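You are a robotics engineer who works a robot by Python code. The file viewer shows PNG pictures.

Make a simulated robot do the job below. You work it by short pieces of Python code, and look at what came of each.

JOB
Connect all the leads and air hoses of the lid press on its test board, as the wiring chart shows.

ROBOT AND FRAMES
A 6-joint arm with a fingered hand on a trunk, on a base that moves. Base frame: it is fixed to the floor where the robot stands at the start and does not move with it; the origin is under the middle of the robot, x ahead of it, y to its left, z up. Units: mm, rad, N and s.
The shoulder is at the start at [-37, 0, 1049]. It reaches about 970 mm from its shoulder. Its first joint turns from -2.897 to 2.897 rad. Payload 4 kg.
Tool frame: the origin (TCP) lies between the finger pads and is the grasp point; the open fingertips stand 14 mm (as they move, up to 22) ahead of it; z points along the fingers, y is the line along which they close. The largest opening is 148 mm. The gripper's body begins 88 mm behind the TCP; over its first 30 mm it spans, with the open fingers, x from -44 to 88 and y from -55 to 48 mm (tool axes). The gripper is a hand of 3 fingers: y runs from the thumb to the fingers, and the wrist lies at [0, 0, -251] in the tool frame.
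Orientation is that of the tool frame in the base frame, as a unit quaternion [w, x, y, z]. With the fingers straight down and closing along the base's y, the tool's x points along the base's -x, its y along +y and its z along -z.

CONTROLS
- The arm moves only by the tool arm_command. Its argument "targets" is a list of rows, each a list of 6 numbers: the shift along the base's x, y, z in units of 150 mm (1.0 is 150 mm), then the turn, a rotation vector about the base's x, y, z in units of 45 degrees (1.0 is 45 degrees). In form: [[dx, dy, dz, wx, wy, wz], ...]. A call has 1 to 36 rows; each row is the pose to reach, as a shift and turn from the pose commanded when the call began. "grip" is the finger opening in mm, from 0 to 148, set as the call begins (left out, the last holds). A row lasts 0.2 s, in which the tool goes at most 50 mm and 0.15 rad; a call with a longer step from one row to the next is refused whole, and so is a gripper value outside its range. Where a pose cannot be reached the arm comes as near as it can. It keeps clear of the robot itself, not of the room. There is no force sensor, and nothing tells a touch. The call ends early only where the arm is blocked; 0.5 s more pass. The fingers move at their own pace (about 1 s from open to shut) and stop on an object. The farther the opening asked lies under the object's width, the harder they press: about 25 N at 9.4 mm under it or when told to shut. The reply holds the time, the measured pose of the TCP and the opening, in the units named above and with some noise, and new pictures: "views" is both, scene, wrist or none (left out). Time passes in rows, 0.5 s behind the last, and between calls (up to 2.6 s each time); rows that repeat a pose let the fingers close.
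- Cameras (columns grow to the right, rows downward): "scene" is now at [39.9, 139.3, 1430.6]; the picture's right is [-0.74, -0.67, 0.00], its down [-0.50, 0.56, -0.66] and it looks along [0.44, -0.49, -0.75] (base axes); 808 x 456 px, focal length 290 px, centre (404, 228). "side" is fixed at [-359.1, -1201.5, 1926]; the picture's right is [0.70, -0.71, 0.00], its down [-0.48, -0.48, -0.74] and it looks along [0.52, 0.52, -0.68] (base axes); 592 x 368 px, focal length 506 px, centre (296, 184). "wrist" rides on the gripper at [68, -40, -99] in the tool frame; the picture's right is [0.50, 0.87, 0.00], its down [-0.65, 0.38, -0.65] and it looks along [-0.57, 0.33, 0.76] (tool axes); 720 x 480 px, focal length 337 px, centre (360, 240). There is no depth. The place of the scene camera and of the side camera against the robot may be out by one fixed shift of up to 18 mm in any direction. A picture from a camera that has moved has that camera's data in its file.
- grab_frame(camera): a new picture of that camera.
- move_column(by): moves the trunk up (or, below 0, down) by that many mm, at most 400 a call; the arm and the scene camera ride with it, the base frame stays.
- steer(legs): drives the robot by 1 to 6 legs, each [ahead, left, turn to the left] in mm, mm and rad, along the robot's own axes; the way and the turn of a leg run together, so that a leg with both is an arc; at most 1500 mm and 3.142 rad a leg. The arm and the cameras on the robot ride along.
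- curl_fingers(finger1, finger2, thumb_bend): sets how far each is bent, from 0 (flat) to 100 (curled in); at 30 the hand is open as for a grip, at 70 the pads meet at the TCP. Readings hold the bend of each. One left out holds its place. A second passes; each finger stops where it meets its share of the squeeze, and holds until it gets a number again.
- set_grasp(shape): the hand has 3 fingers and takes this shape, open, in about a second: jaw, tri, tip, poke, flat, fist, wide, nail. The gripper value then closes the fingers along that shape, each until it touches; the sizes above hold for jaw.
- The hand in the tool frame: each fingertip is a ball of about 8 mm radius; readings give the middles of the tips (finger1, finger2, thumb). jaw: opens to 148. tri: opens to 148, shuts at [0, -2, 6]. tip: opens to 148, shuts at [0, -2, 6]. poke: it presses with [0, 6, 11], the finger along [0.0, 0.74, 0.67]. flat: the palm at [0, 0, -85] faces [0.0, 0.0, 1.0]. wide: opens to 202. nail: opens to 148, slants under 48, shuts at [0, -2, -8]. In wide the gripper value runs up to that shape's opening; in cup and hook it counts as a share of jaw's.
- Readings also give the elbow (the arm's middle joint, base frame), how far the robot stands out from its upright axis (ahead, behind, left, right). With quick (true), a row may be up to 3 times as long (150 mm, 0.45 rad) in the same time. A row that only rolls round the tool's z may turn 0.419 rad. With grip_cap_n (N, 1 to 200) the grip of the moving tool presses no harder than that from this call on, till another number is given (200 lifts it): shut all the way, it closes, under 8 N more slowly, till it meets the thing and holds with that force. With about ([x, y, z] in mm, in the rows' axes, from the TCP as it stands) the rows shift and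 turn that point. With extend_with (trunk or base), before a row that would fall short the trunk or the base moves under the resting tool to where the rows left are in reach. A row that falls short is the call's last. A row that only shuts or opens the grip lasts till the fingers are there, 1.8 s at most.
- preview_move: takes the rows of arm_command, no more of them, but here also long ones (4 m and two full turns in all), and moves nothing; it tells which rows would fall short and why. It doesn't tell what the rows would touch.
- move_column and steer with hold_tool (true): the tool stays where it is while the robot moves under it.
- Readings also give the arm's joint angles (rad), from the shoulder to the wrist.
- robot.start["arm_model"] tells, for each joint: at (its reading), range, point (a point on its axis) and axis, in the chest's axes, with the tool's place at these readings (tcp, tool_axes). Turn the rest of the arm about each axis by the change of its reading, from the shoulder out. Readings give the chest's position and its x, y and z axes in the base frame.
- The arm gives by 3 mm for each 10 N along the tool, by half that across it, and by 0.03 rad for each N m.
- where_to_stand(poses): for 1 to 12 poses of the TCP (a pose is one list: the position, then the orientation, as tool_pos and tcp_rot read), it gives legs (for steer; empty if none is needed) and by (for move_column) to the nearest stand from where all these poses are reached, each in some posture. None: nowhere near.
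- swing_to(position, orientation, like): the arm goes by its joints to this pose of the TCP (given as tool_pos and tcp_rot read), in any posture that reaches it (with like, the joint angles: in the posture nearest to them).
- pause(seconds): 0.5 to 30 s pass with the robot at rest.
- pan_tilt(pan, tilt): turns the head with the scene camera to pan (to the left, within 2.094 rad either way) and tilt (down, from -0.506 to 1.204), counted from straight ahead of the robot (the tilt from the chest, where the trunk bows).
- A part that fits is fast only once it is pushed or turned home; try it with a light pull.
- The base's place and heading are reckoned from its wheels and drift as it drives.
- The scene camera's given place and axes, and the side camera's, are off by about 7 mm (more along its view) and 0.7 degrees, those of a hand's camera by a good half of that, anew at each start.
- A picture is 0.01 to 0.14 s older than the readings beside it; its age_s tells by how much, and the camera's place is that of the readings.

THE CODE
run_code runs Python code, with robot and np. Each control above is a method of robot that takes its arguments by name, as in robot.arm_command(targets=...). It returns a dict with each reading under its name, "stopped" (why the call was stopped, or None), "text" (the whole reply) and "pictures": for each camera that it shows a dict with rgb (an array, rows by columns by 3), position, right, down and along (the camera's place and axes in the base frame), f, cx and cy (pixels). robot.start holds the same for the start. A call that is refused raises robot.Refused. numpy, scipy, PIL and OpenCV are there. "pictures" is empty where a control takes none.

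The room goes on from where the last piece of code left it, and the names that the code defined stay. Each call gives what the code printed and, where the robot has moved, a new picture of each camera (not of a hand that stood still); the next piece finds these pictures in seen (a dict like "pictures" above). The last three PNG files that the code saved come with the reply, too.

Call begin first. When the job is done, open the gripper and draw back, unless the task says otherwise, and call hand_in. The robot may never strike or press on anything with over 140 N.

Request:
begin()

```text
The code runs in /workdir/runs/start0.
clock: 0.0
tool_pos: [233.6, -254.1, 1153.8]
tcp_rot: [0.0, 0.0, 1.0, -0.001]
grip_width: 147.8
shape: jaw
bend: [30.0, 30.0, 30.0]
fingertips: [[71.5, 40.6, 6.0], [-70.7, 41.4, 6.6], [-0.3, -81.9, 5.7]]
joint angles: [0.899, -0.159, 0.0, 1.773, 0.143, 1.415, -2.484]
elbow: [15.1, 15.6, 1419.0]
trunk travel left (down, up): [-200.0, 117.0]
robot x, y, heading: [1.0, -1.0, 0.0]
stands out: [316.0, 309.0, 353.0, 346.0]
chest position: [-67.8, 0.6, 1053.9]
chest axes: [[0.9839, 0.0, -0.1789], [0.0, 1.0, 0.0], [0.1789, 0.0, 0.9839]]
head pan, tilt: [-0.838, 0.855]
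at 0 s; pictures: scene, wrist, side
```

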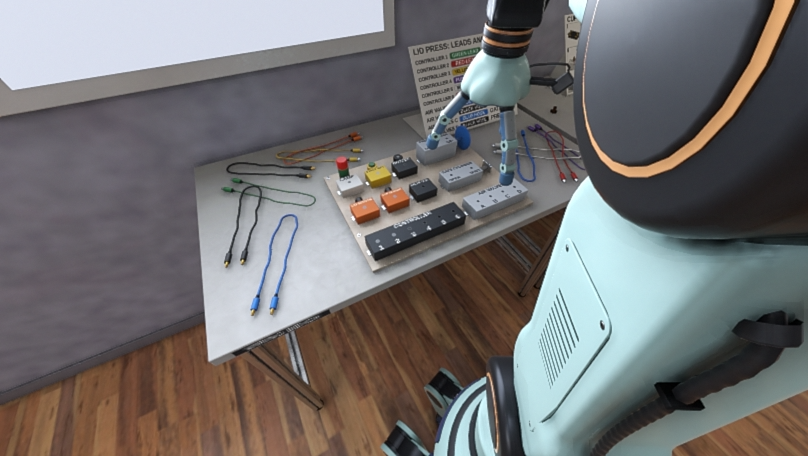

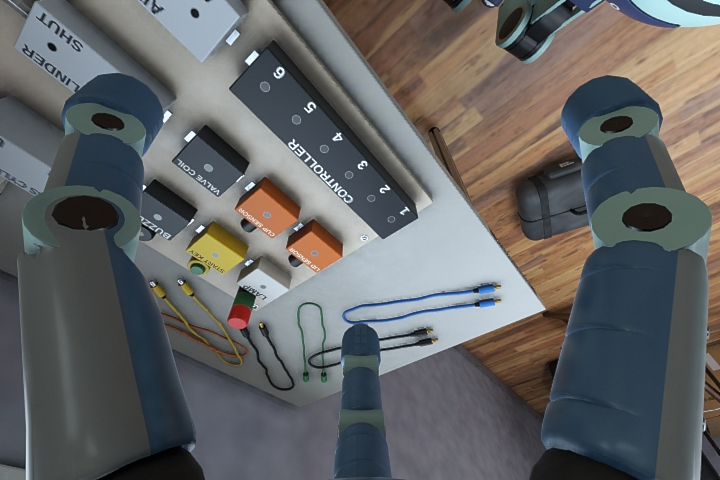

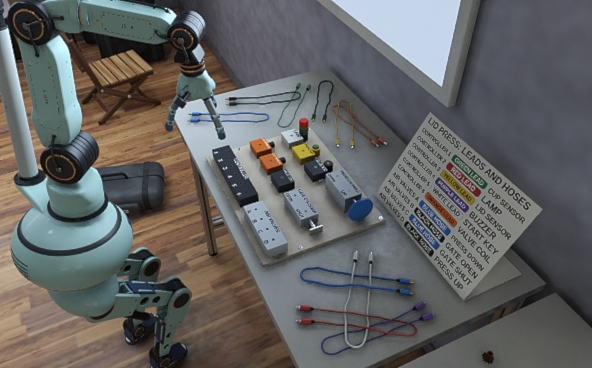

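```python
import numpy as np, cv2, json
from PIL import Image
s=robot.start
for k,v in s.items():
    if k not in('pictures','text'): print(k, v)
for k,p in s['pictures'].items():
    print(k,{a:b for a,b in p.items() if a!='rgb'})
def crop(p,box,sc,name):
    im=Image.fromarray(p['rgb'] if isinstance(p,dict) else p).crop(box)
    im=im.resize((int(im.width*sc),int(im.height*sc)),Image.LANCZOS); im.save(name)
crop(s['pictures']['side'],(360,100,560,310),5,'a.png')
crop(s['pictures']['side'],(160,60,460,368),4,'b.png')
crop(s['pictures']['scene'],(190,20,600,330),3,'c.png')
```

```text
stopped None
clock 0.0
tool_pos [233.6, -254.1, 1153.8]
tcp_rot [0.0, 0.0, 1.0, -0.001]
grip_width 147.8
shape jaw
bend [30.0, 30.0, 30.0]
fingertips [[71.5, 40.6, 6.0], [-70.7, 41.4, 6.6], [-0.3, -81.9, 5.7]]
joint angles [0.899, -0.159, 0.0, 1.773, 0.143, 1.415, -2.484]
elbow [15.1, 15.6, 1419.0]
trunk travel left (down, up) [-200.0, 117.0]
robot x, y, heading [1.0, -1.0, 0.0]
stands out [316.0, 309.0, 353.0, 346.0]
chest position [-67.8, 0.6, 1053.9]
chest axes [[0.9839, 0.0, -0.1789], [0.0, 1.0, 0.0], [0.1789, 0.0, 0.9839]]
head pan, tilt [-0.838, 0.855]
arm_model {'at': [0.89884, -0.1583, 0.0, 1.77308, 0.14277, 1.41529, -2.48413], 'range': [[-2.86234, 2.86234], [-1.46608, 2.05949], [0.0, 0.0], [0.03491, 2.56563], [-2.86234, 2.86234], [-2.00713, 2.00713], [-3.00197, 3.00197]], 'point': [[30.0, 0.0, -167.5], [30.0, 0.0, 0.0], [19.0, 13.9, 110.9], [16.6, 16.8, 375.7], [86.5, -71.0, 408.8], [232.6, -254.7, 398.5], [245.2, -254.7, 329.6]], 'axis': [[0.0, 0.0, -1.0], [0.7826, 0.6225, 0.0], [0.0, 0.0, 0.0], [0.7826, 0.6225, 0.0], [0.6219, -0.7819, -0.0441], [0.7786, 0.6112, 0.1421], [0.1795, 0.0, -0.9838]], 'slides': [False, False, False, False, False, False, False], 'tcp': [277.6, -254.7, 151.8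], 'tool_axes': [[-0.9838, -0.0002, -0.1795], [-0.0002, 1.0, 0.0], [0.1795, 0.0, -0.9838]]}
scene {'position': array([  39.9,  139.3, 1430.6]), 'right': array([-0.743 , -0.6693,  0.    ]), 'down': array([-0.5048,  0.5603, -0.6567]), 'along': array([ 0.4395, -0.4879, -0.7542]), 'f': 289.9, 'cx': 404.0, 'cy': 228.0, 'age_s': 0.099}
wrist {'position': array([ 165., -294., 1253.]), 'right': array([-5.008e-01,  8.656e-01, -8.000e-04]), 'down': array([0.6542, 0.3791, 0.6544]), 'along': array([ 0.5667,  0.3272, -0.7561]), 'f': 336.6, 'cx': 360.0, 'cy': 240.0, 'age_s': 0.085}
side {'position': array([ -359.1, -1201.5,  1926. ]), 'right': array([ 0.7049, -0.7093,  0.    ]), 'down': array([-0.4808, -0.4778, -0.7352]), 'along': array([ 0.5215,  0.5183, -0.6778]), 'f': 505.5, 'cx': 296.0, 'cy': 184.0, 'age_s': 0.079}
at 0 s; pictures: a.png, b.png, c.png
```

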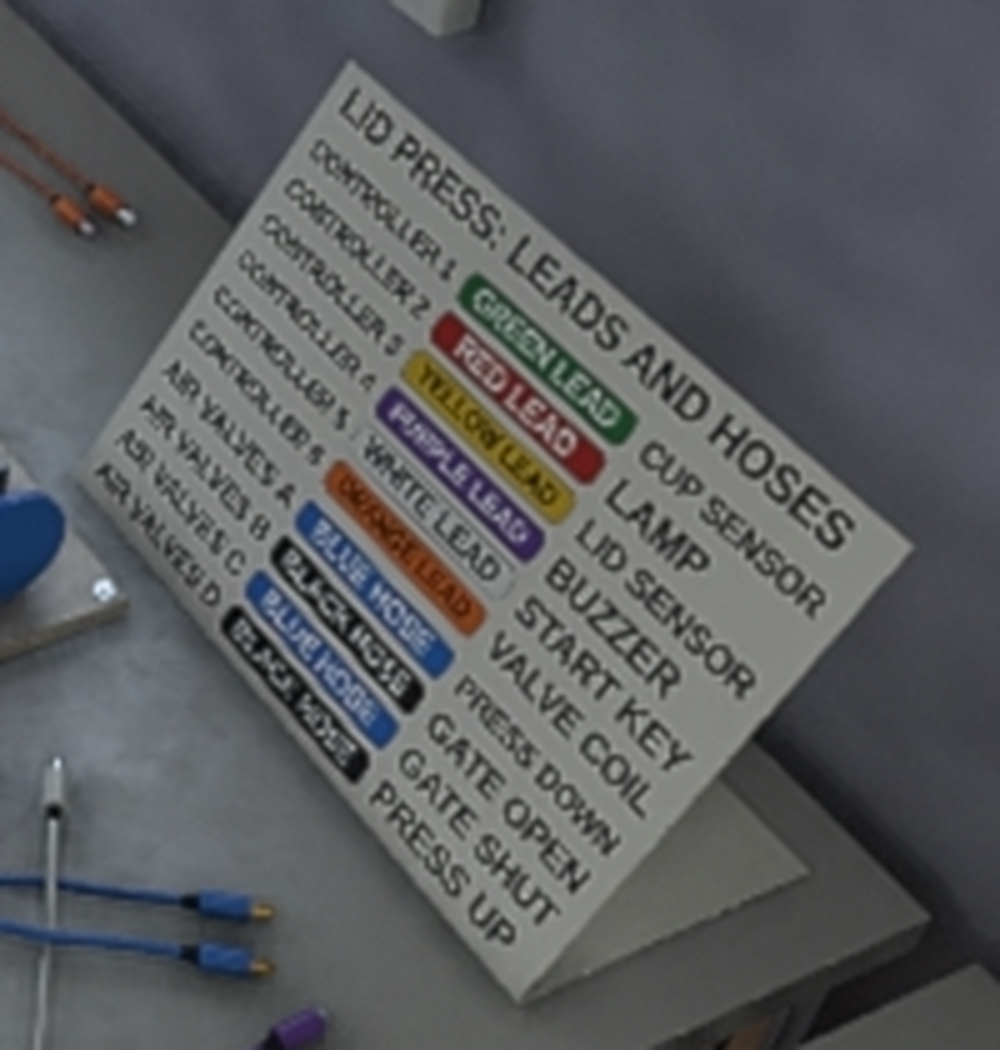

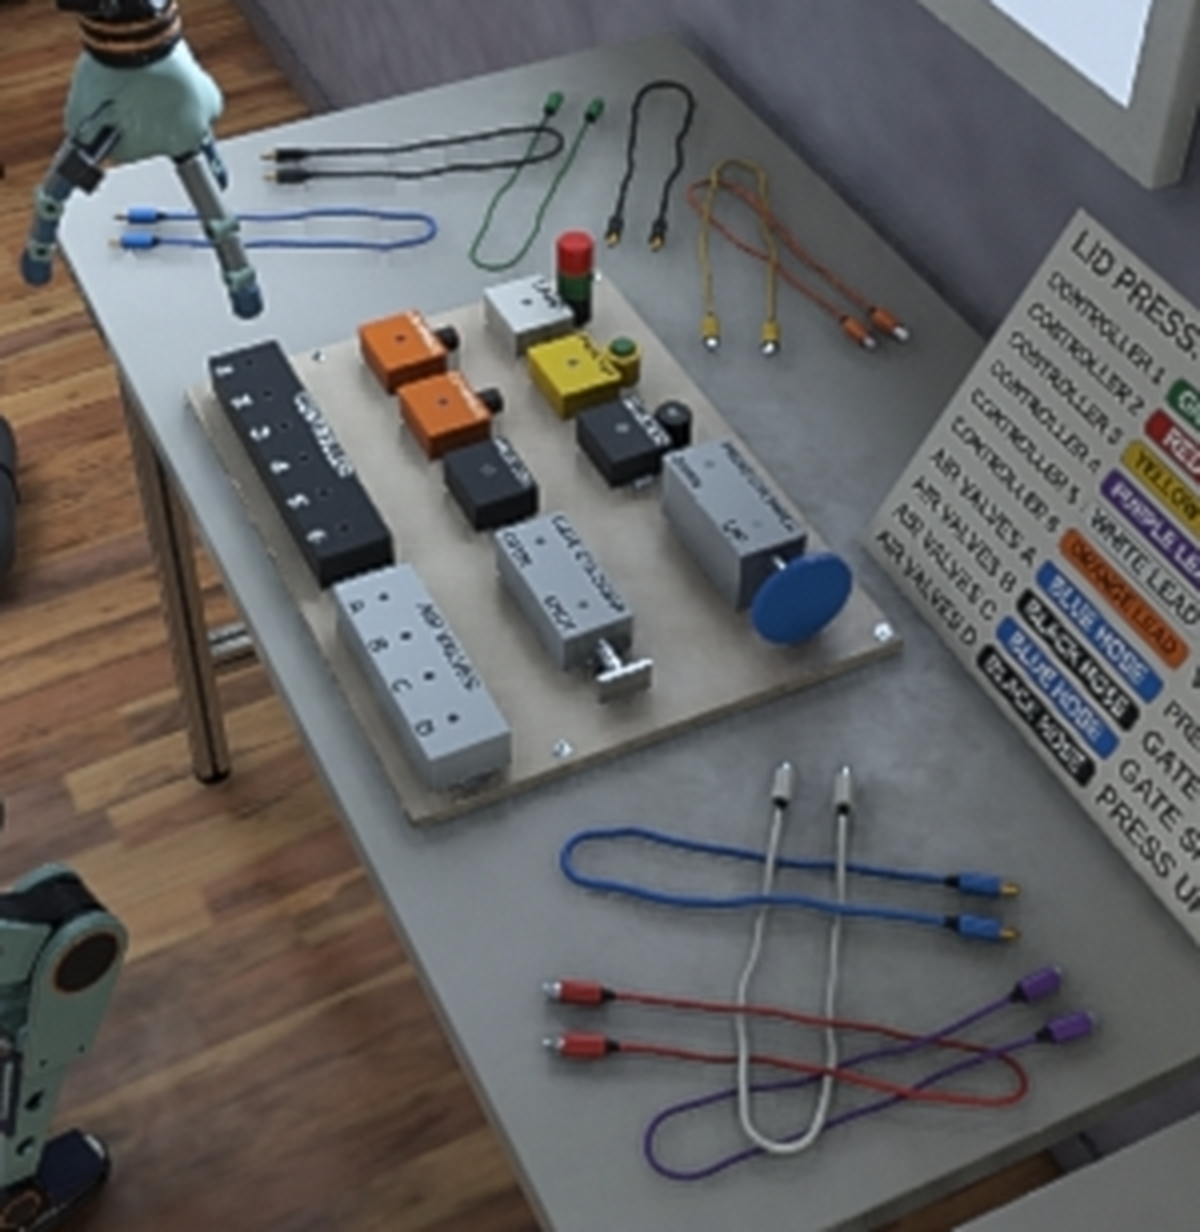

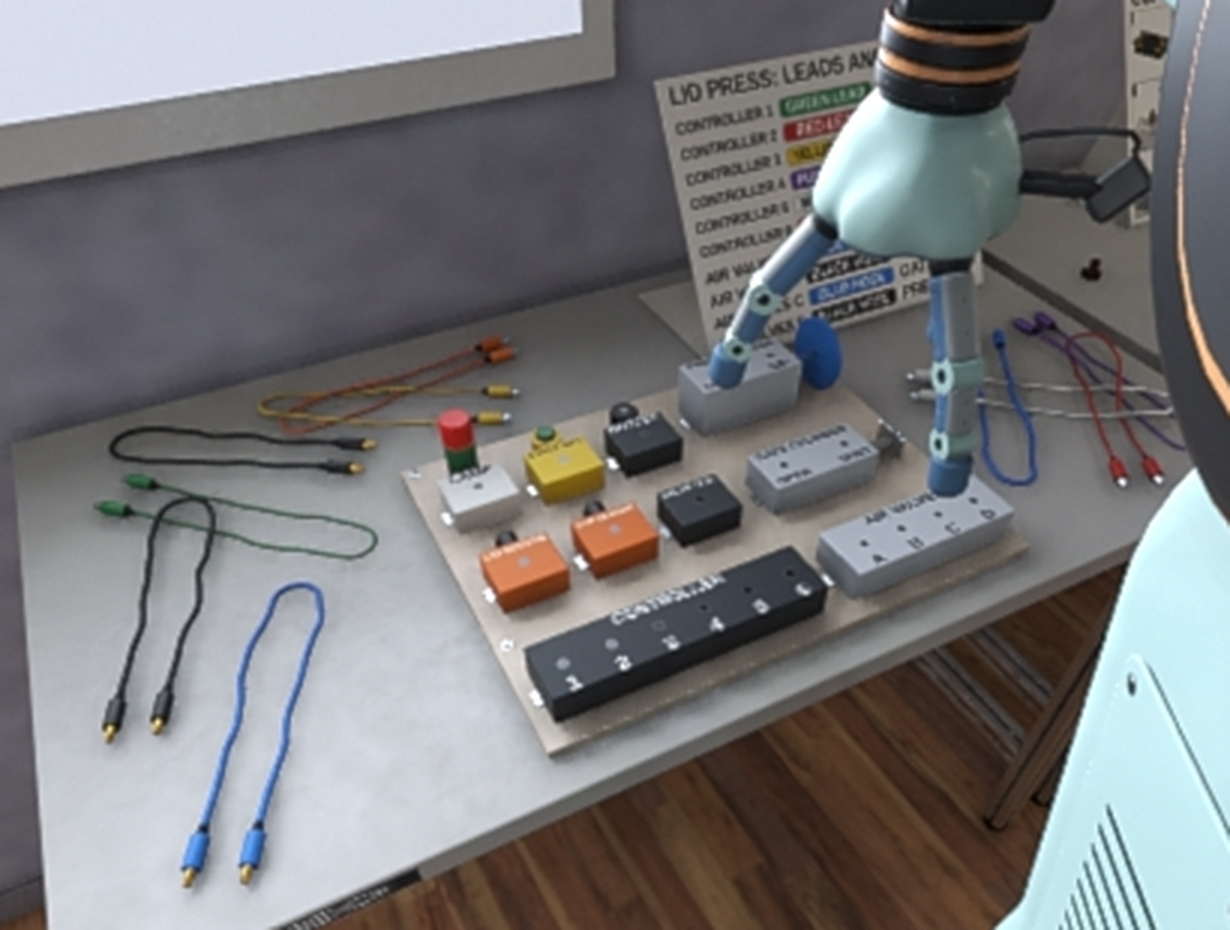

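```python
from scipy.spatial.transform import Rotation as Rot
def ray(p,u,v):
    d=p['along']+p['right']*(u-p['cx'])/p['f']+p['down']*(v-p['cy'])/p['f']
    return np.array(p['position'],float),d/np.linalg.norm(d)
def proj(p,X):
    d=np.asarray(X,float)-p['position']
    z=d@p['along']
    return np.stack([p['cx']+p['f']*(d@p['right'])/z,p['cy']+p['f']*(d@p['down'])/z],-1)
def onz(p,u,v,z):
    o,d=ray(p,u,v); return o+d*(z-o[2])/d[2]
def tri(obs):
    A=np.zeros((3,3));b=np.zeros(3)
    for p,u,v in obs:
        o,d=ray(p,u,v);M=np.eye(3)-np.outer(d,d);A+=M;b+=M@o
    X=np.linalg.solve(A,b)
    return X,[np.round(proj(p,X)-[u,v],1).tolist() for p,u,v in obs]
np.set_printoptions(precision=1,suppress=True,linewidth=160)
P=s['pictures']
sc=lambda u,v:(P['scene'],190+u/3,20+v/3)
sd=lambda u,v:(P['side'],160+u/4,60+v/4)
wr=lambda u,v:(P['wrist'],u,v)
print('c1',tri([sc(563,663),wr(392,219)]))
print('c6',tri([sc(790,573),sd(344,527),wr(265,87)]))
print('lid',tri([sc(524,562),sd(401,338),wr(314,237)]))
print('lamp',tri([sc(478,486),sd(527,301),wr(265,271)]))
print('A',tri([sc(864,543),sd(384,596)]))
print('D',tri([sc(973,500),sd(453,718)]))
print('blue tip',tri([sc(188,883),sd(112,243),wr(501,285)]))
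print('blue tip',tri([sc(246,880),sd(116,217),wr(501,301)]))
print('board corner',tri([sc(549,752),sd(185,400),wr(432,203)]))
print('board corner',tri([sc(1028,546),sd(415,820)]))
print('red',tri([sc(1123,483),sd(548,990)]))
print('table corner',tri([(P['scene'],210,358),sd(45,180),wr(546,311)]))
```

```text
c1 (array([ 366.4, -128.9,  909.7]), [[-1.1, -1.3], [1.3, -2.8]])
c6 (array([ 301.1, -330.5,  897.3]), [[-2.6, -0.4], [-1.6, -0.1], [-5.2, -5.7]])
lid (array([ 479.6, -194.5,  889.1]), [[0.2, 0.4], [-1.7, 2.4], [-3.3, 6.7]])
lamp (array([ 586.9, -232.9,  888.5]), [[-0.2, 1.1], [-1.7, 2.7], [-4.6, 7.2]])
A (array([ 272.5, -409.6,  897.8]), [[-0.9, -1.2], [-1.0, 1.0]])
D (array([ 228.8, -527.3,  897.4]), [[-0.9, -1.1], [-1.1, 1.1]])
blue tip (array([444.2, 156.8, 843.7]), [[3.5, 4.2], [-0.2, -2.0], [-3.8, 1.9]])
blue tip (array([424.2, 127.8, 885.6]), [[-5.5, -7.4], [-2.6, 0.5], [-0.1, -7.7]])
board corner (array([342.1, -82.2, 858.7]), [[-1.9, -0.0], [-1.0, -2.4], [-3.7, -7.5]])
board corner (array([ 171.5, -549.1,  859.6]), [[-1.0, -1.2], [-1.3, 1.1]])
red (array([ 141.6, -703. ,  857.6]), [[-0.9, -1.0], [-1.3, 1.1]])
table corner (array([432.5, 253.7, 863.3]), [[-2.1, -3.1], [-2.2, 0.1], [-2.8, -2.3]])
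at 0 s; pictures: none, as the robot has not moved
```

```python
np.set_printoptions(precision=2,suppress=True,linewidth=160)
S={'last':robot.start}
def q2R(q): return Rot.from_quat([q[1],q[2],q[3],q[0]]).as_matrix()
def R2q(R):
    q=Rot.from_matrix(R).as_quat(); return [float(q[3]),float(q[0]),float(q[1]),float(q[2])]
def upd(r):
    S['last']=r
    if r.get('stopped'): print('STOPPED:',r['stopped'])
    return r
def pose(r=None):
    r=r or S['last']; return np.array(r['tool_pos'],float),q2R(r['tcp_rot'])
for i in range(4):
    r=robot.pause(seconds=0.5); print(r['tool_pos'],r['tcp_rot'],r['joint angles'],r['robot x, y, heading'])
r=robot.grab_frame(camera='wrist'); print(r['text']); print(r.keys())
r=upd(robot.set_grasp(shape='flat')); print(r['text'])
```

```text
[233.7, -254.1, 1153.8] [0.0, 0.0, 1.0, -0.001] [0.899, -0.159, 0.0, 1.773, 0.143, 1.415, -2.484] [1.0, -1.0, 0.0]
[233.6, -254.1, 1153.8] [0.0, 0.0, 1.0, -0.001] [0.899, -0.159, 0.0, 1.773, 0.143, 1.415, -2.484] [1.0, -1.0, 0.0]
[233.6, -254.1, 1153.8] [0.0, 0.0, 1.0, -0.001] [0.899, -0.159, 0.0, 1.773, 0.143, 1.415, -2.484] [1.0, -1.0, 0.0]
[233.6, -254.1, 1153.8] [0.0, 0.0, 1.0, -0.001] [0.899, -0.159, 0.0, 1.773, 0.143, 1.415, -2.484] [1.0, -1.0, 0.0]
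taken
dict_keys(['stopped', 'text', 'taken', 'pictures'])
clock: 2.9
tool_pos: [233.6, -254.1, 1153.8]
tcp_rot: [0.0, 0.0, 1.0, -0.001]
grip_width: 0.0
shape: flat
bend: [59.0, 59.0, 75.0]
fingertips: [[16.3, 13.9, 15.6], [-18.2, 9.9, 14.8], [0.0, 29.0, -5.9]]
joint angles: [0.899, -0.159, 0.0, 1.773, 0.143, 1.415, -2.484]
elbow: [15.1, 15.6, 1419.0]
trunk travel left (down, up): [-200.0, 117.0]
robot x, y, heading: [1.0, -1.0, 0.0]
stands out: [288.0, 309.0, 353.0, 315.0]
chest position: [-67.8, 0.6, 1053.9]
chest axes: [[0.9839, 0.0, -0.1789], [0.0, 1.0, 0.0], [0.1789, 0.0, 0.9839]]
head pan, tilt: [-0.838, 0.855]
at 3 s; pictures: scene, wrist, side
```

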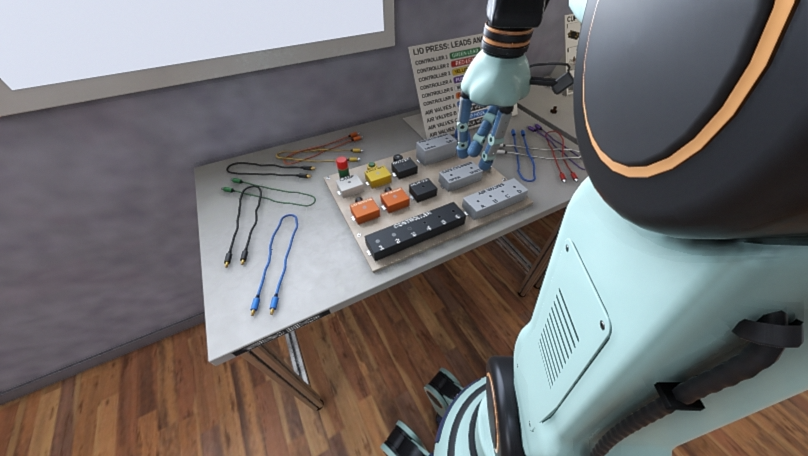

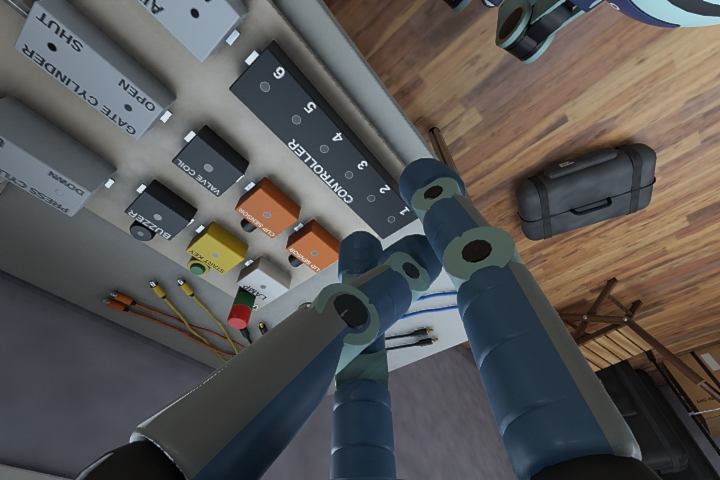

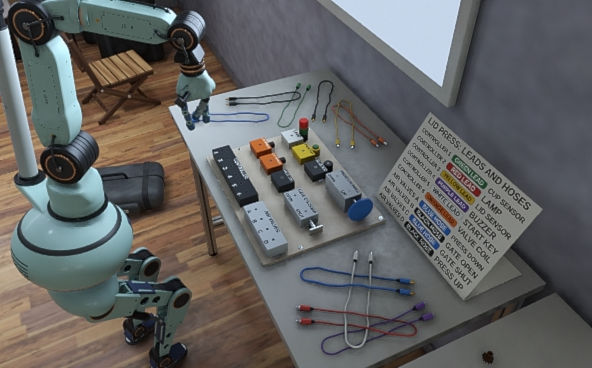

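```python
ims=[]
for sh in ['jaw','tip','nail']:
    r=upd(robot.set_grasp(shape=sh)); print(sh,r['grip_width'],r['bend'],r['fingertips'])
    row=[]
    for g in [80,48,30,15,0]:
        r=upd(robot.arm_command(targets=[[0]*6]*5,grip=g,views='wrist'))
        print('  ',g,r['grip_width'],r['bend'],r['fingertips'],r['clock'])
        if g in(48,30,15,0): row.append(r['pictures']['wrist']['rgb'][100:480,180:560])
    ims.append(np.hstack(row))
Image.fromarray(np.vstack(ims)).save('a.png')
r=upd(robot.set_grasp(shape='wide')); print(r['grip_width'],r['bend'],r['fingertips'])
```

```text
jaw 147.6 [32.0, 31.0, 31.0] [[68.3, 40.3, 6.7], [-68.1, 39.8, 7.2], [-0.3, -76.0, 9.5]]
   80 80.1 [48.0, 48.0, 48.0] [[41.3, 24.2, 5.8], [-40.7, 24.2, 6.4], [-0.2, -47.3, 6.3]] 6.2
   48 47.5 [57.0, 57.0, 57.0] [[27.0, 16.7, 6.5], [-27.6, 16.5, 5.7], [0.6, -31.9, 6.3]] 8.0
   30 30.1 [62.0, 62.0, 62.0] [[19.9, 12.7, 5.8], [-19.7, 10.7, 6.0], [0.5, -22.8, 5.9]] 10.0
   15 15.7 [66.0, 66.0, 66.0] [[13.5, 7.5, 5.7], [-13.4, 6.9, 6.2], [0.0, -16.1, 5.6]] 11.6
   0 0.0 [71.0, 71.0, 70.0] [[5.3, 2.6, 6.3], [-4.8, 3.0, 6.7], [-0.4, -5.5, 5.3]] 13.2
tip 141.2 [32.0, 33.0, 32.0] [[67.0, 39.4, 7.3], [-64.8, 36.8, 8.9], [-0.4, -76.0, 8.8]]
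   80 80.0 [48.0, 48.0, 48.0] [[41.8, 23.7, 6.0], [-40.7, 25.2, 6.2], [0.3, -47.8, 6.2]] 16.6
   48 47.6 [57.0, 57.0, 57.0] [[25.8, 15.6, 6.4], [-27.3, 15.7, 5.9], [-0.3, -32.4, 5.9]] 18.4
   30 29.6 [62.0, 62.0, 62.0] [[20.0, 11.1, 6.5], [-20.8, 12.6, 6.1], [-0.4, -22.2, 6.5]] 20.4
   15 13.6 [66.0, 66.0, 66.0] [[12.9, 7.8, 5.6], [-13.0, 7.0, 6.0], [0.1, -14.9, 6.2]] 22.0
   0 0.0 [70.0, 71.0, 70.0] [[4.9, 3.9, 5.6], [-6.0, 3.7, 6.0], [0.1, -4.6, 6.4]] 23.6
nail 138.4 [32.0, 32.0, 33.0] [[67.4, 38.2, 6.6], [-67.4, 37.6, 8.2], [0.4, -76.8, 8.2]]
   80 79.5 [49.0, 49.0, 48.0] [[40.5, 24.9, 5.8], [-40.9, 23.3, 6.0], [0.0, -48.8, 5.9]] 27.3
   48 48.5 [61.0, 61.0, 49.0] [[28.2, 16.6, -8.3], [-27.7, 15.7, -7.4], [0.2, -32.3, -8.0]] 29.3
   30 30.0 [67.0, 67.0, 55.0] [[18.7, 10.2, -7.8], [-19.4, 11.0, -7.8], [-0.1, -23.2, -7.8]] 31.3
   15 15.4 [71.0, 71.0, 59.0] [[13.1, 7.4, -8.4], [-13.7, 7.2, -9.7], [-0.2, -15.1, -9.1]] 33.3
   0 0.1 [75.0, 75.0, 84.0] [[5.5, 4.6, -8.2], [-6.2, 3.6, -8.1], [1.0, -4.4, -9.2]] 35.1
193.3 [10.0, 9.0, 1.0] [[91.0, 52.1, -7.7], [-92.1, 52.6, -8.9], [-0.2, -104.9, -10.2]]
at 36 s; pictures: scene, wrist, side, a.png
```

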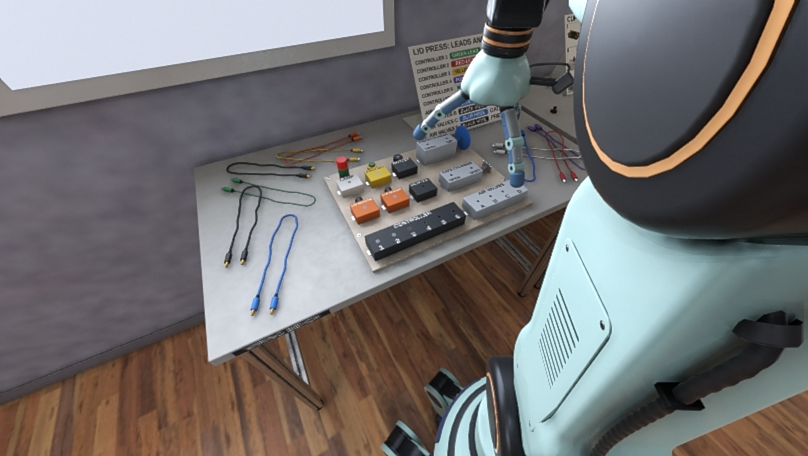

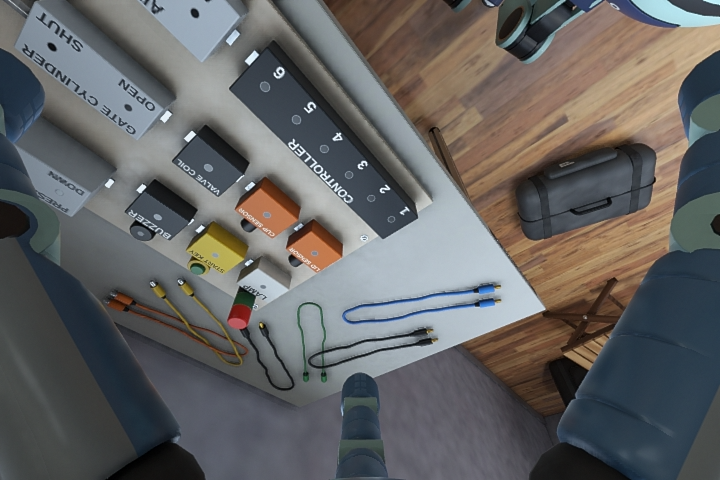

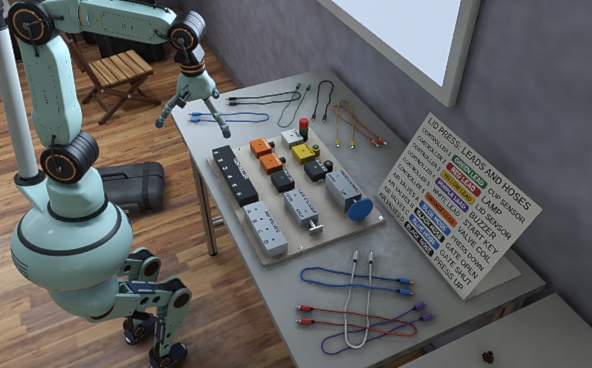

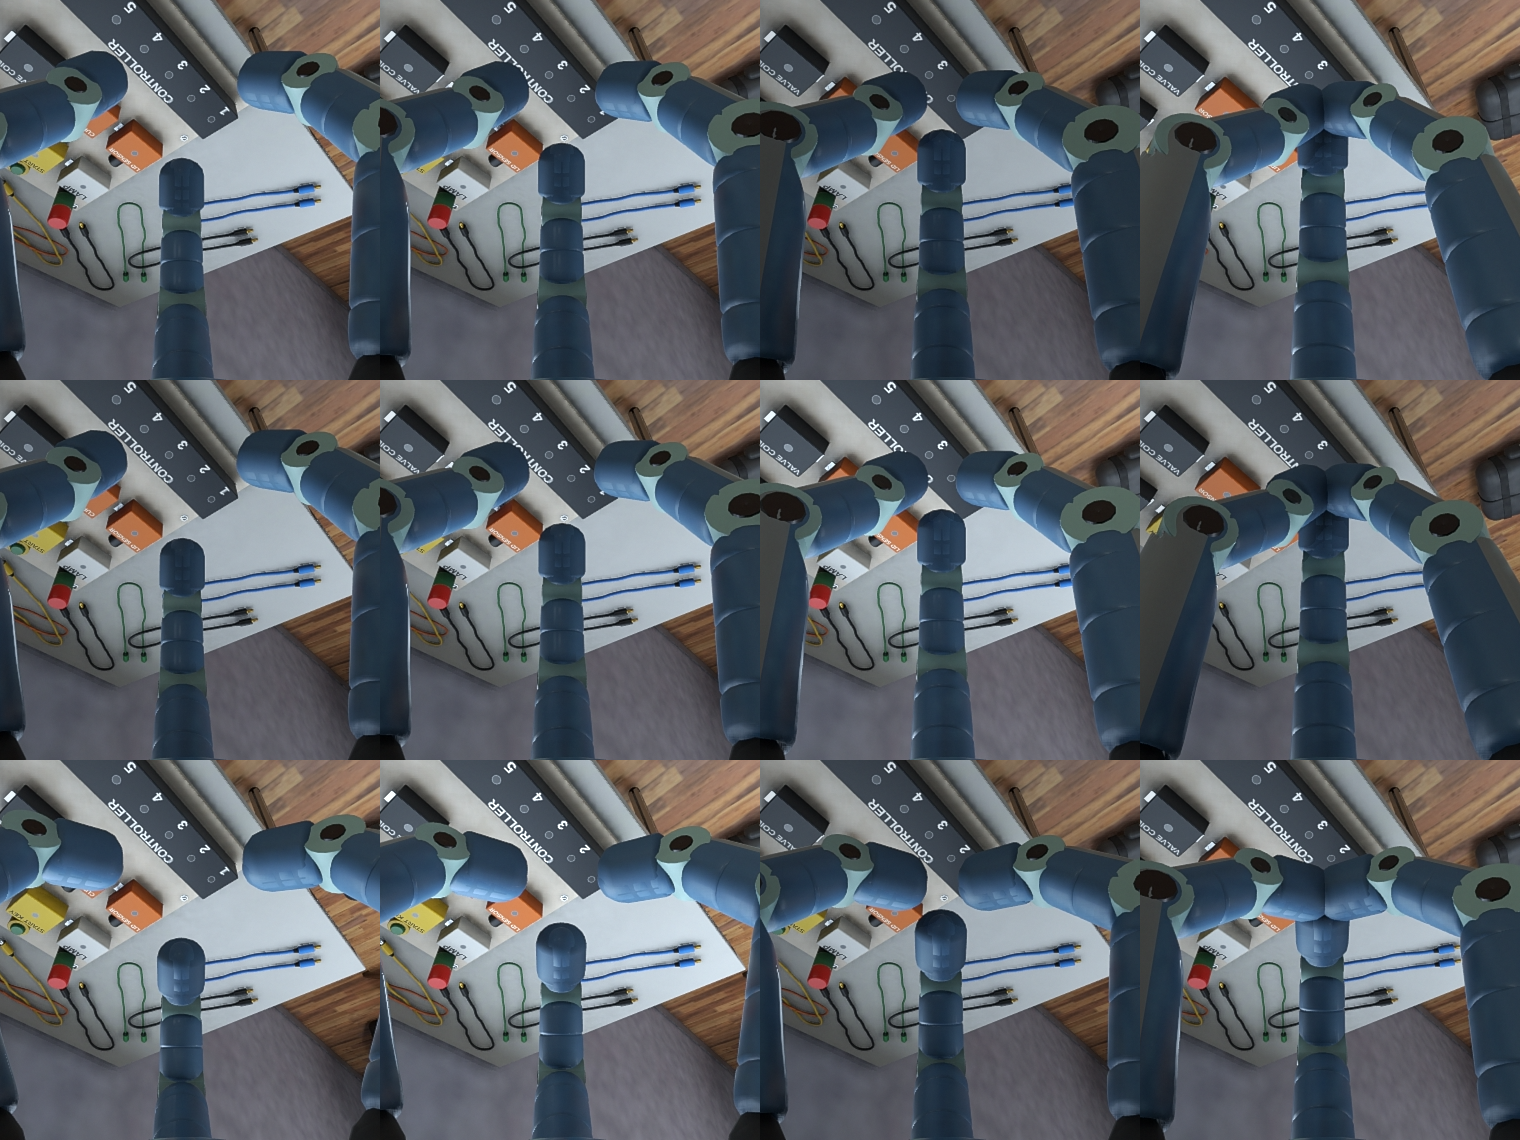

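```python
AM=robot.start['arm_model']
q0=np.array(AM['at']);JR=np.array(AM['range']);JP=np.array(AM['point']);JA=np.array(AM['axis'])
T0=np.array(AM['tcp']);R0=np.array(AM['tool_axes']).T
def fk(q,all=False):
    R=np.eye(3);t=np.zeros(3);pts=[];axs=[]
    for i in range(7):
        pts.append(R@JP[i]+t);axs.append(R@JA[i])
        if i==2: continue
        Ri=Rot.from_rotvec(JA[i]/np.linalg.norm(JA[i])*(q[i]-q0[i])).as_matrix()
        t=t+R@(JP[i]-Ri@JP[i]);R=R@Ri
    if all: return R@T0+t,R@R0,np.array(pts),np.array(axs)
    return R@T0+t,R@R0
def chest(r=None):
    r=r or S['last']; return np.array(r['chest position']),np.array(r['chest axes']).T
IDX=[0,1,3,4,5,6]
def ik(p,R,qs,ch=None,it=40):
    c,C=ch or chest(); p=C.T@(np.asarray(p)-c);R=C.T@R;q=np.array(qs,float)
    for _ in range(it):
        t,Rt,pts,axs=fk(q,True)
        e=np.r_[(p-t)/300,Rot.from_matrix(R@Rt.T).as_rotvec()]
        if np.linalg.norm(e)<1e-4: break
        J=np.array([np.r_[np.cross(axs[i],t-pts[i])/300,axs[i]] for i in IDX]).T
        dq=J.T@np.linalg.solve(J@J.T+1e-4*np.eye(6),e)
        dq*=min(1,0.5/np.abs(dq).max());q[IDX]+=dq
    return q,np.linalg.norm(e)
S['p'],S['R']=pose()
def sync():
    S['p'],S['R']=pose()
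def rows_to(p,R,step=35,rstep=0.12,p0=None,R0_=None,hold=0):
    pa=S['p'] if p0 is None else p0; Ra=S['R'] if R0_ is None else R0_
    d=np.asarray(p,float)-pa; w=Rot.from_matrix(R@Ra.T).as_rotvec()
    n=max(1,int(np.ceil(max(np.linalg.norm(d)/step,np.linalg.norm(w)/rstep))))
    return [(pa+d*k/n,Rot.from_rotvec(w*k/n).as_matrix()@Ra) for k in range(1,n+1)]+[(np.asarray(p,float),R)]*hold
def run(poses,grip=None,views='none',**kw):
    for i in range(0,len(poses),36):
        ch=poses[i:i+36]
        rows=[np.r_[(p-S['p'])/150,Rot.from_matrix(R@S['R'].T).as_rotvec()/(np.pi/4)].tolist() for p,R in ch]
        a=dict(targets=rows,views=views if i+36>=len(poses) else 'none',**kw)
        if grip is not None and i==0: a['grip']=grip
        r=upd(robot.arm_command(**a))
        if r['stopped']:
            sync(); return r
        S['p'],S['R']=ch[-1]
    return r
def mv(p=None,R=None,grip=None,step=35,rstep=0.12,hold=0,views='none',**kw):
    p=S['p'] if p is None else np.asarray(p,float); R=S['R'] if R is None else R
    return run(rows_to(p,R,step,rstep,hold=hold),grip,views,**kw)
def st():
    r=S['last'];p,R=pose()
    print('t',r['clock'],'pos',p,'err',p-S['p'],'rerr',np.degrees(Rot.from_matrix(R@S['R'].T).as_rotvec()),'g',r['grip_width'],'q',r['joint angles'])
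def Rz(a): return Rot.from_euler('z',a,degrees=True).as_matrix()
def Ry(a): return Rot.from_euler('y',a,degrees=True).as_matrix()
def Rx(a): return Rot.from_euler('x',a,degrees=True).as_matrix()
RD=np.diag([-1.,1,-1])
SH={}
def shot(name,cam='wrist'):
    p=robot.grab_frame(camera=cam)['pictures'][cam]; p=dict(p); p['tp'],p['tR']=pose(); p['tips']=np.array(S['last']['fingertips']); p['base']=S['last']['robot x, y, heading']; SH[name]=p; return p
p,R=fk(np.array(S['last']['joint angles'])); c,C=chest(); print(C@p+c)
r=mv([300,-260,1020],Rz(-30)@RD,hold=2); st()
w=shot('b1'); print({k:v for k,v in w.items() if k!='rgb'})
print(w['tR'].T@(w['position']-w['tp']), w['tR'].T@np.c_[w['right'],w['down'],w['along']])
```

```text
[ 232.53 -254.09 1153.88]
t 37.7 pos [ 300.3 -260.8 1019. ] err [ 0.3 -0.8 -1. ] rerr [-0.11  0.03  0.09] g 202.0 q [0.728, 0.051, 0.0, 1.904, 0.134, 1.056, -1.833]
{'position': array([ 219.9, -260.2, 1118.7]), 'right': array([-0.,  1., -0.]), 'down': array([0.76, 0.  , 0.65]), 'along': array([ 0.65, -0.  , -0.76]), 'f': 336.6, 'cx': 360.0, 'cy': 240.0, 'age_s': 0.075, 'tp': array([ 300.3, -260.8, 1019. ]), 'tR': array([[-0.87,  0.5 , -0.  ],
       [ 0.5 ,  0.87, -0.  ],
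       [-0.  , -0.  , -1.  ]]), 'tips': array([[  94.7,   55.3,  -11.7],
       [ -96.3,   54.7,  -12.4],
       [   0.3, -108.8,  -13.1]]), 'base': [1.0, -1.0, 0.0]}
[ 69.94 -39.76 -99.66] [[ 0.5  -0.66 -0.57]
 [ 0.87  0.38  0.33]
 [ 0.   -0.65  0.76]]
at 38 s; pictures: scene, wrist, side
```

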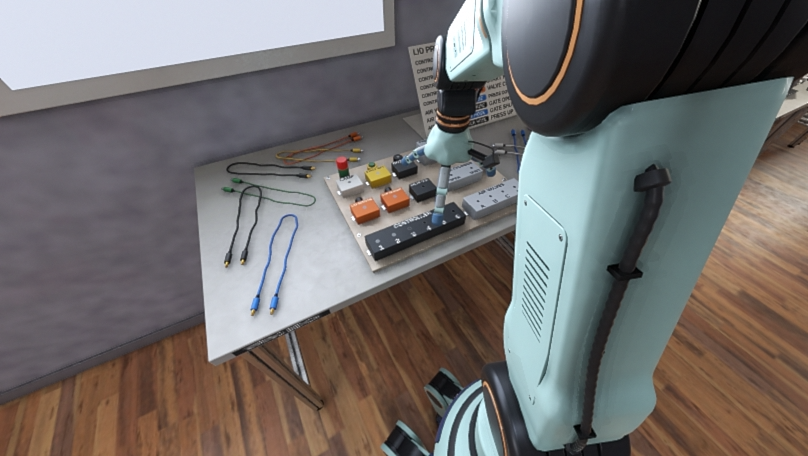

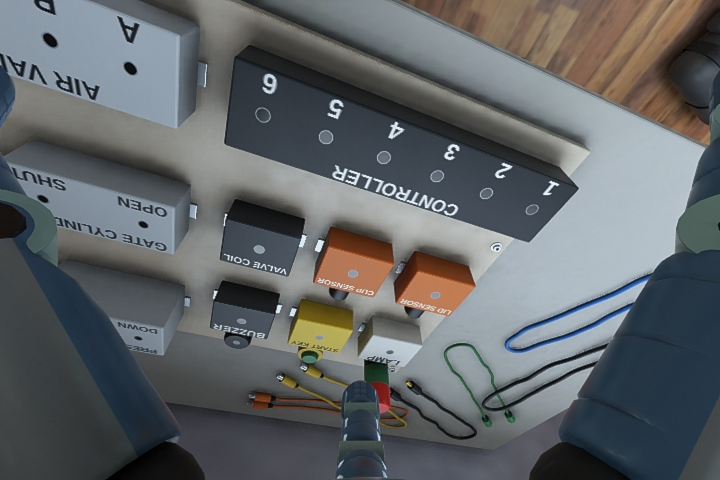

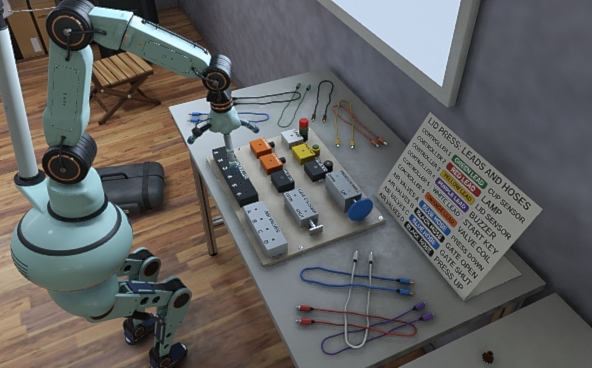

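```python
def chk(poses,q=None,verbose=False):
    q=np.array(S['last']['joint angles'] if q is None else q,float); worst=9;mj=0
    for p,R in poses:
        qn,e=ik(p,R,q)
        m=np.minimum(qn-JR[:,0],JR[:,1]-qn)[IDX].min()
        mj=max(mj,np.abs(qn-q).max()); q=qn
        if e>2e-3: m=-9
        worst=min(worst,m)
    return worst,mj,q
def lookR(yaw,tilt=0):
    # camera looks along heading yaw; tilt>0 makes camera look more downward
    return Rz(yaw)@Ry(tilt)@Rz(-30)@RD
views=[('b2',[400,-300,1030],lookR(-20,20)),('b3',[350,-430,1030],lookR(-20,20)),('b4',[380,-420,1030],lookR(-80,15)),('b5',[420,-280,1030],lookR(-110,0)),
('b6',[430,-380,1040],lookR(-170,15)),('b7',[400,-260,1040],lookR(-200,15)),('b8',[380,-400,1040],lookR(-250,10)),('b9',[440,-260,1100],lookR(-140,25))]
for n,p,R in views:
    ps=rows_to(p,R,rstep=0.14,hold=3); c=chk(ps); print(n,c)
    if c[0]<0.05 or c[1]>0.6: print('skip'); continue
    run(ps); st(); w=shot(n); print(w['tR'].T@(w['position']-w['tp']))
def mont(names,cols=2,fn='a.png',sc=1):
    ims=[SH[n]['rgb'] if isinstance(n,str) else n for n in names if not isinstance(n,str) or n in SH]
    while len(ims)%cols: ims.append(np.zeros_like(ims[0]))
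    im=Image.fromarray(np.vstack([np.hstack(ims[i:i+cols]) for i in range(0,len(ims),cols)]))
    if sc!=1: im=im.resize((int(im.width*sc),int(im.height*sc)),Image.LANCZOS)
    im.save(fn)
mont(['b2','b3','b4','b5'],fn='a.png');mont(['b6','b7','b8','b9'],fn='b.png')
```

```text
b2 (np.float64(0.33551449854641313), np.float64(0.2438699720375821), array([ 0.61,  0.55,  0.  ,  1.11,  0.01,  1.67, -1.32]))
t 39.2 pos [ 399.8 -301.3 1029.2] err [-0.2 -1.3 -0.8] rerr [ 0.1  -0.04 -0.13] g 202.0 q [0.614, 0.552, 0.0, 1.112, 0.014, 1.669, -1.321]
[ 67.91 -39.43 -99.45]
b3 (np.float64(0.22694796890094437), np.float64(0.10640536142897927), array([ 0.83,  0.74,  0.  ,  0.81, -0.03,  1.78, -1.54]))
t 40.6 pos [ 349.3 -430.9 1029.1] err [-0.7 -0.9 -0.9] rerr [ 0.1  -0.04 -0.13] g 202.0 q [0.831, 0.738, 0.0, 0.815, -0.026, 1.778, -1.543]
[ 68.93 -40.58 -98.7 ]
b4 (np.float64(0.18922435512405844), np.float64(0.1260202412140452), array([ 0.9 ,  0.7 ,  0.  ,  0.87,  0.26,  1.69, -0.56]))
t 42.9 pos [ 379.7 -420.5 1029.9] err [-0.3 -0.5 -0.1] rerr [-0.17 -0.21 -0.14] g 202.0 q [0.904, 0.7, 0.0, 0.88, 0.264, 1.681, -0.564]
[ 67.78 -39.69 -99.23]
b5 (np.float64(0.45298177690584196), np.float64(0.19320895643581254), array([0.6 , 0.31, 0.  , 1.47, 0.11, 1.21, 0.24]))
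t 44.7 pos [ 420.8 -279.9 1029. ] err [ 0.8  0.1 -1. ] rerr [0.07 0.15 0.35] g 202.0 q [0.602, 0.307, 0.0, 1.475, 0.106, 1.213, 0.237]
[ 66.7  -40.45 -98.58]
b6 (np.float64(0.7904745394304098), np.float64(0.09855204126747541), array([0.83, 0.41, 0.  , 1.35, 0.39, 1.14, 0.96]))
t 46.9 pos [ 429.6 -380.6 1038.5] err [-0.4 -0.6 -1.5] rerr [-0.1  -0.25 -0.12] g 202.0 q [0.834, 0.401, 0.0, 1.361, 0.391, 1.136, 0.958]
[  68.74  -40.15 -101.45]
b7 (np.float64(0.7501337259796632), np.float64(0.22124159580033154), array([0.63, 0.08, 0.  , 1.82, 0.23, 0.86, 1.71]))
t 48.4 pos [ 399.3 -259.9 1040.4] err [-0.7  0.1  0.4] rerr [-0.01  0.27 -0.25] g 202.0 q [0.627, 0.075, 0.0, 1.817, 0.222, 0.862, 1.714]
[ 68.62 -38.04 -99.09]
b8 (np.float64(0.48498526322060576), np.float64(0.11772914582154193), array([0.79, 0.33, 0.  , 1.44, 0.06, 1.08, 2.52]))
t 50.5 pos [ 379.4 -400.9 1040. ] err [-0.6 -0.9  0. ] rerr [ 0.16  0.15 -0.1 ] g 202.0 q [0.796, 0.337, 0.0, 1.44, 0.061, 1.086, 2.513]
[ 69.78 -39.64 -99.29]
b9 (np.float64(0.6333422826889228), np.float64(0.16117707185827235), array([0.77, 0.24, 0.  , 1.47, 0.58, 1.3 , 0.48]))
t 54.0 pos [ 438.9 -261.8 1099.6] err [-1.1 -1.8 -0.4] rerr [-0.11  0.05 -0.14] g 202.0 q [0.768, 0.236, 0.0, 1.473, 0.581, 1.295, 0.48]
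[ 69.56 -40.53 -99.89]
at 54 s; pictures: scene, wrist, side, a.png, b.png
```

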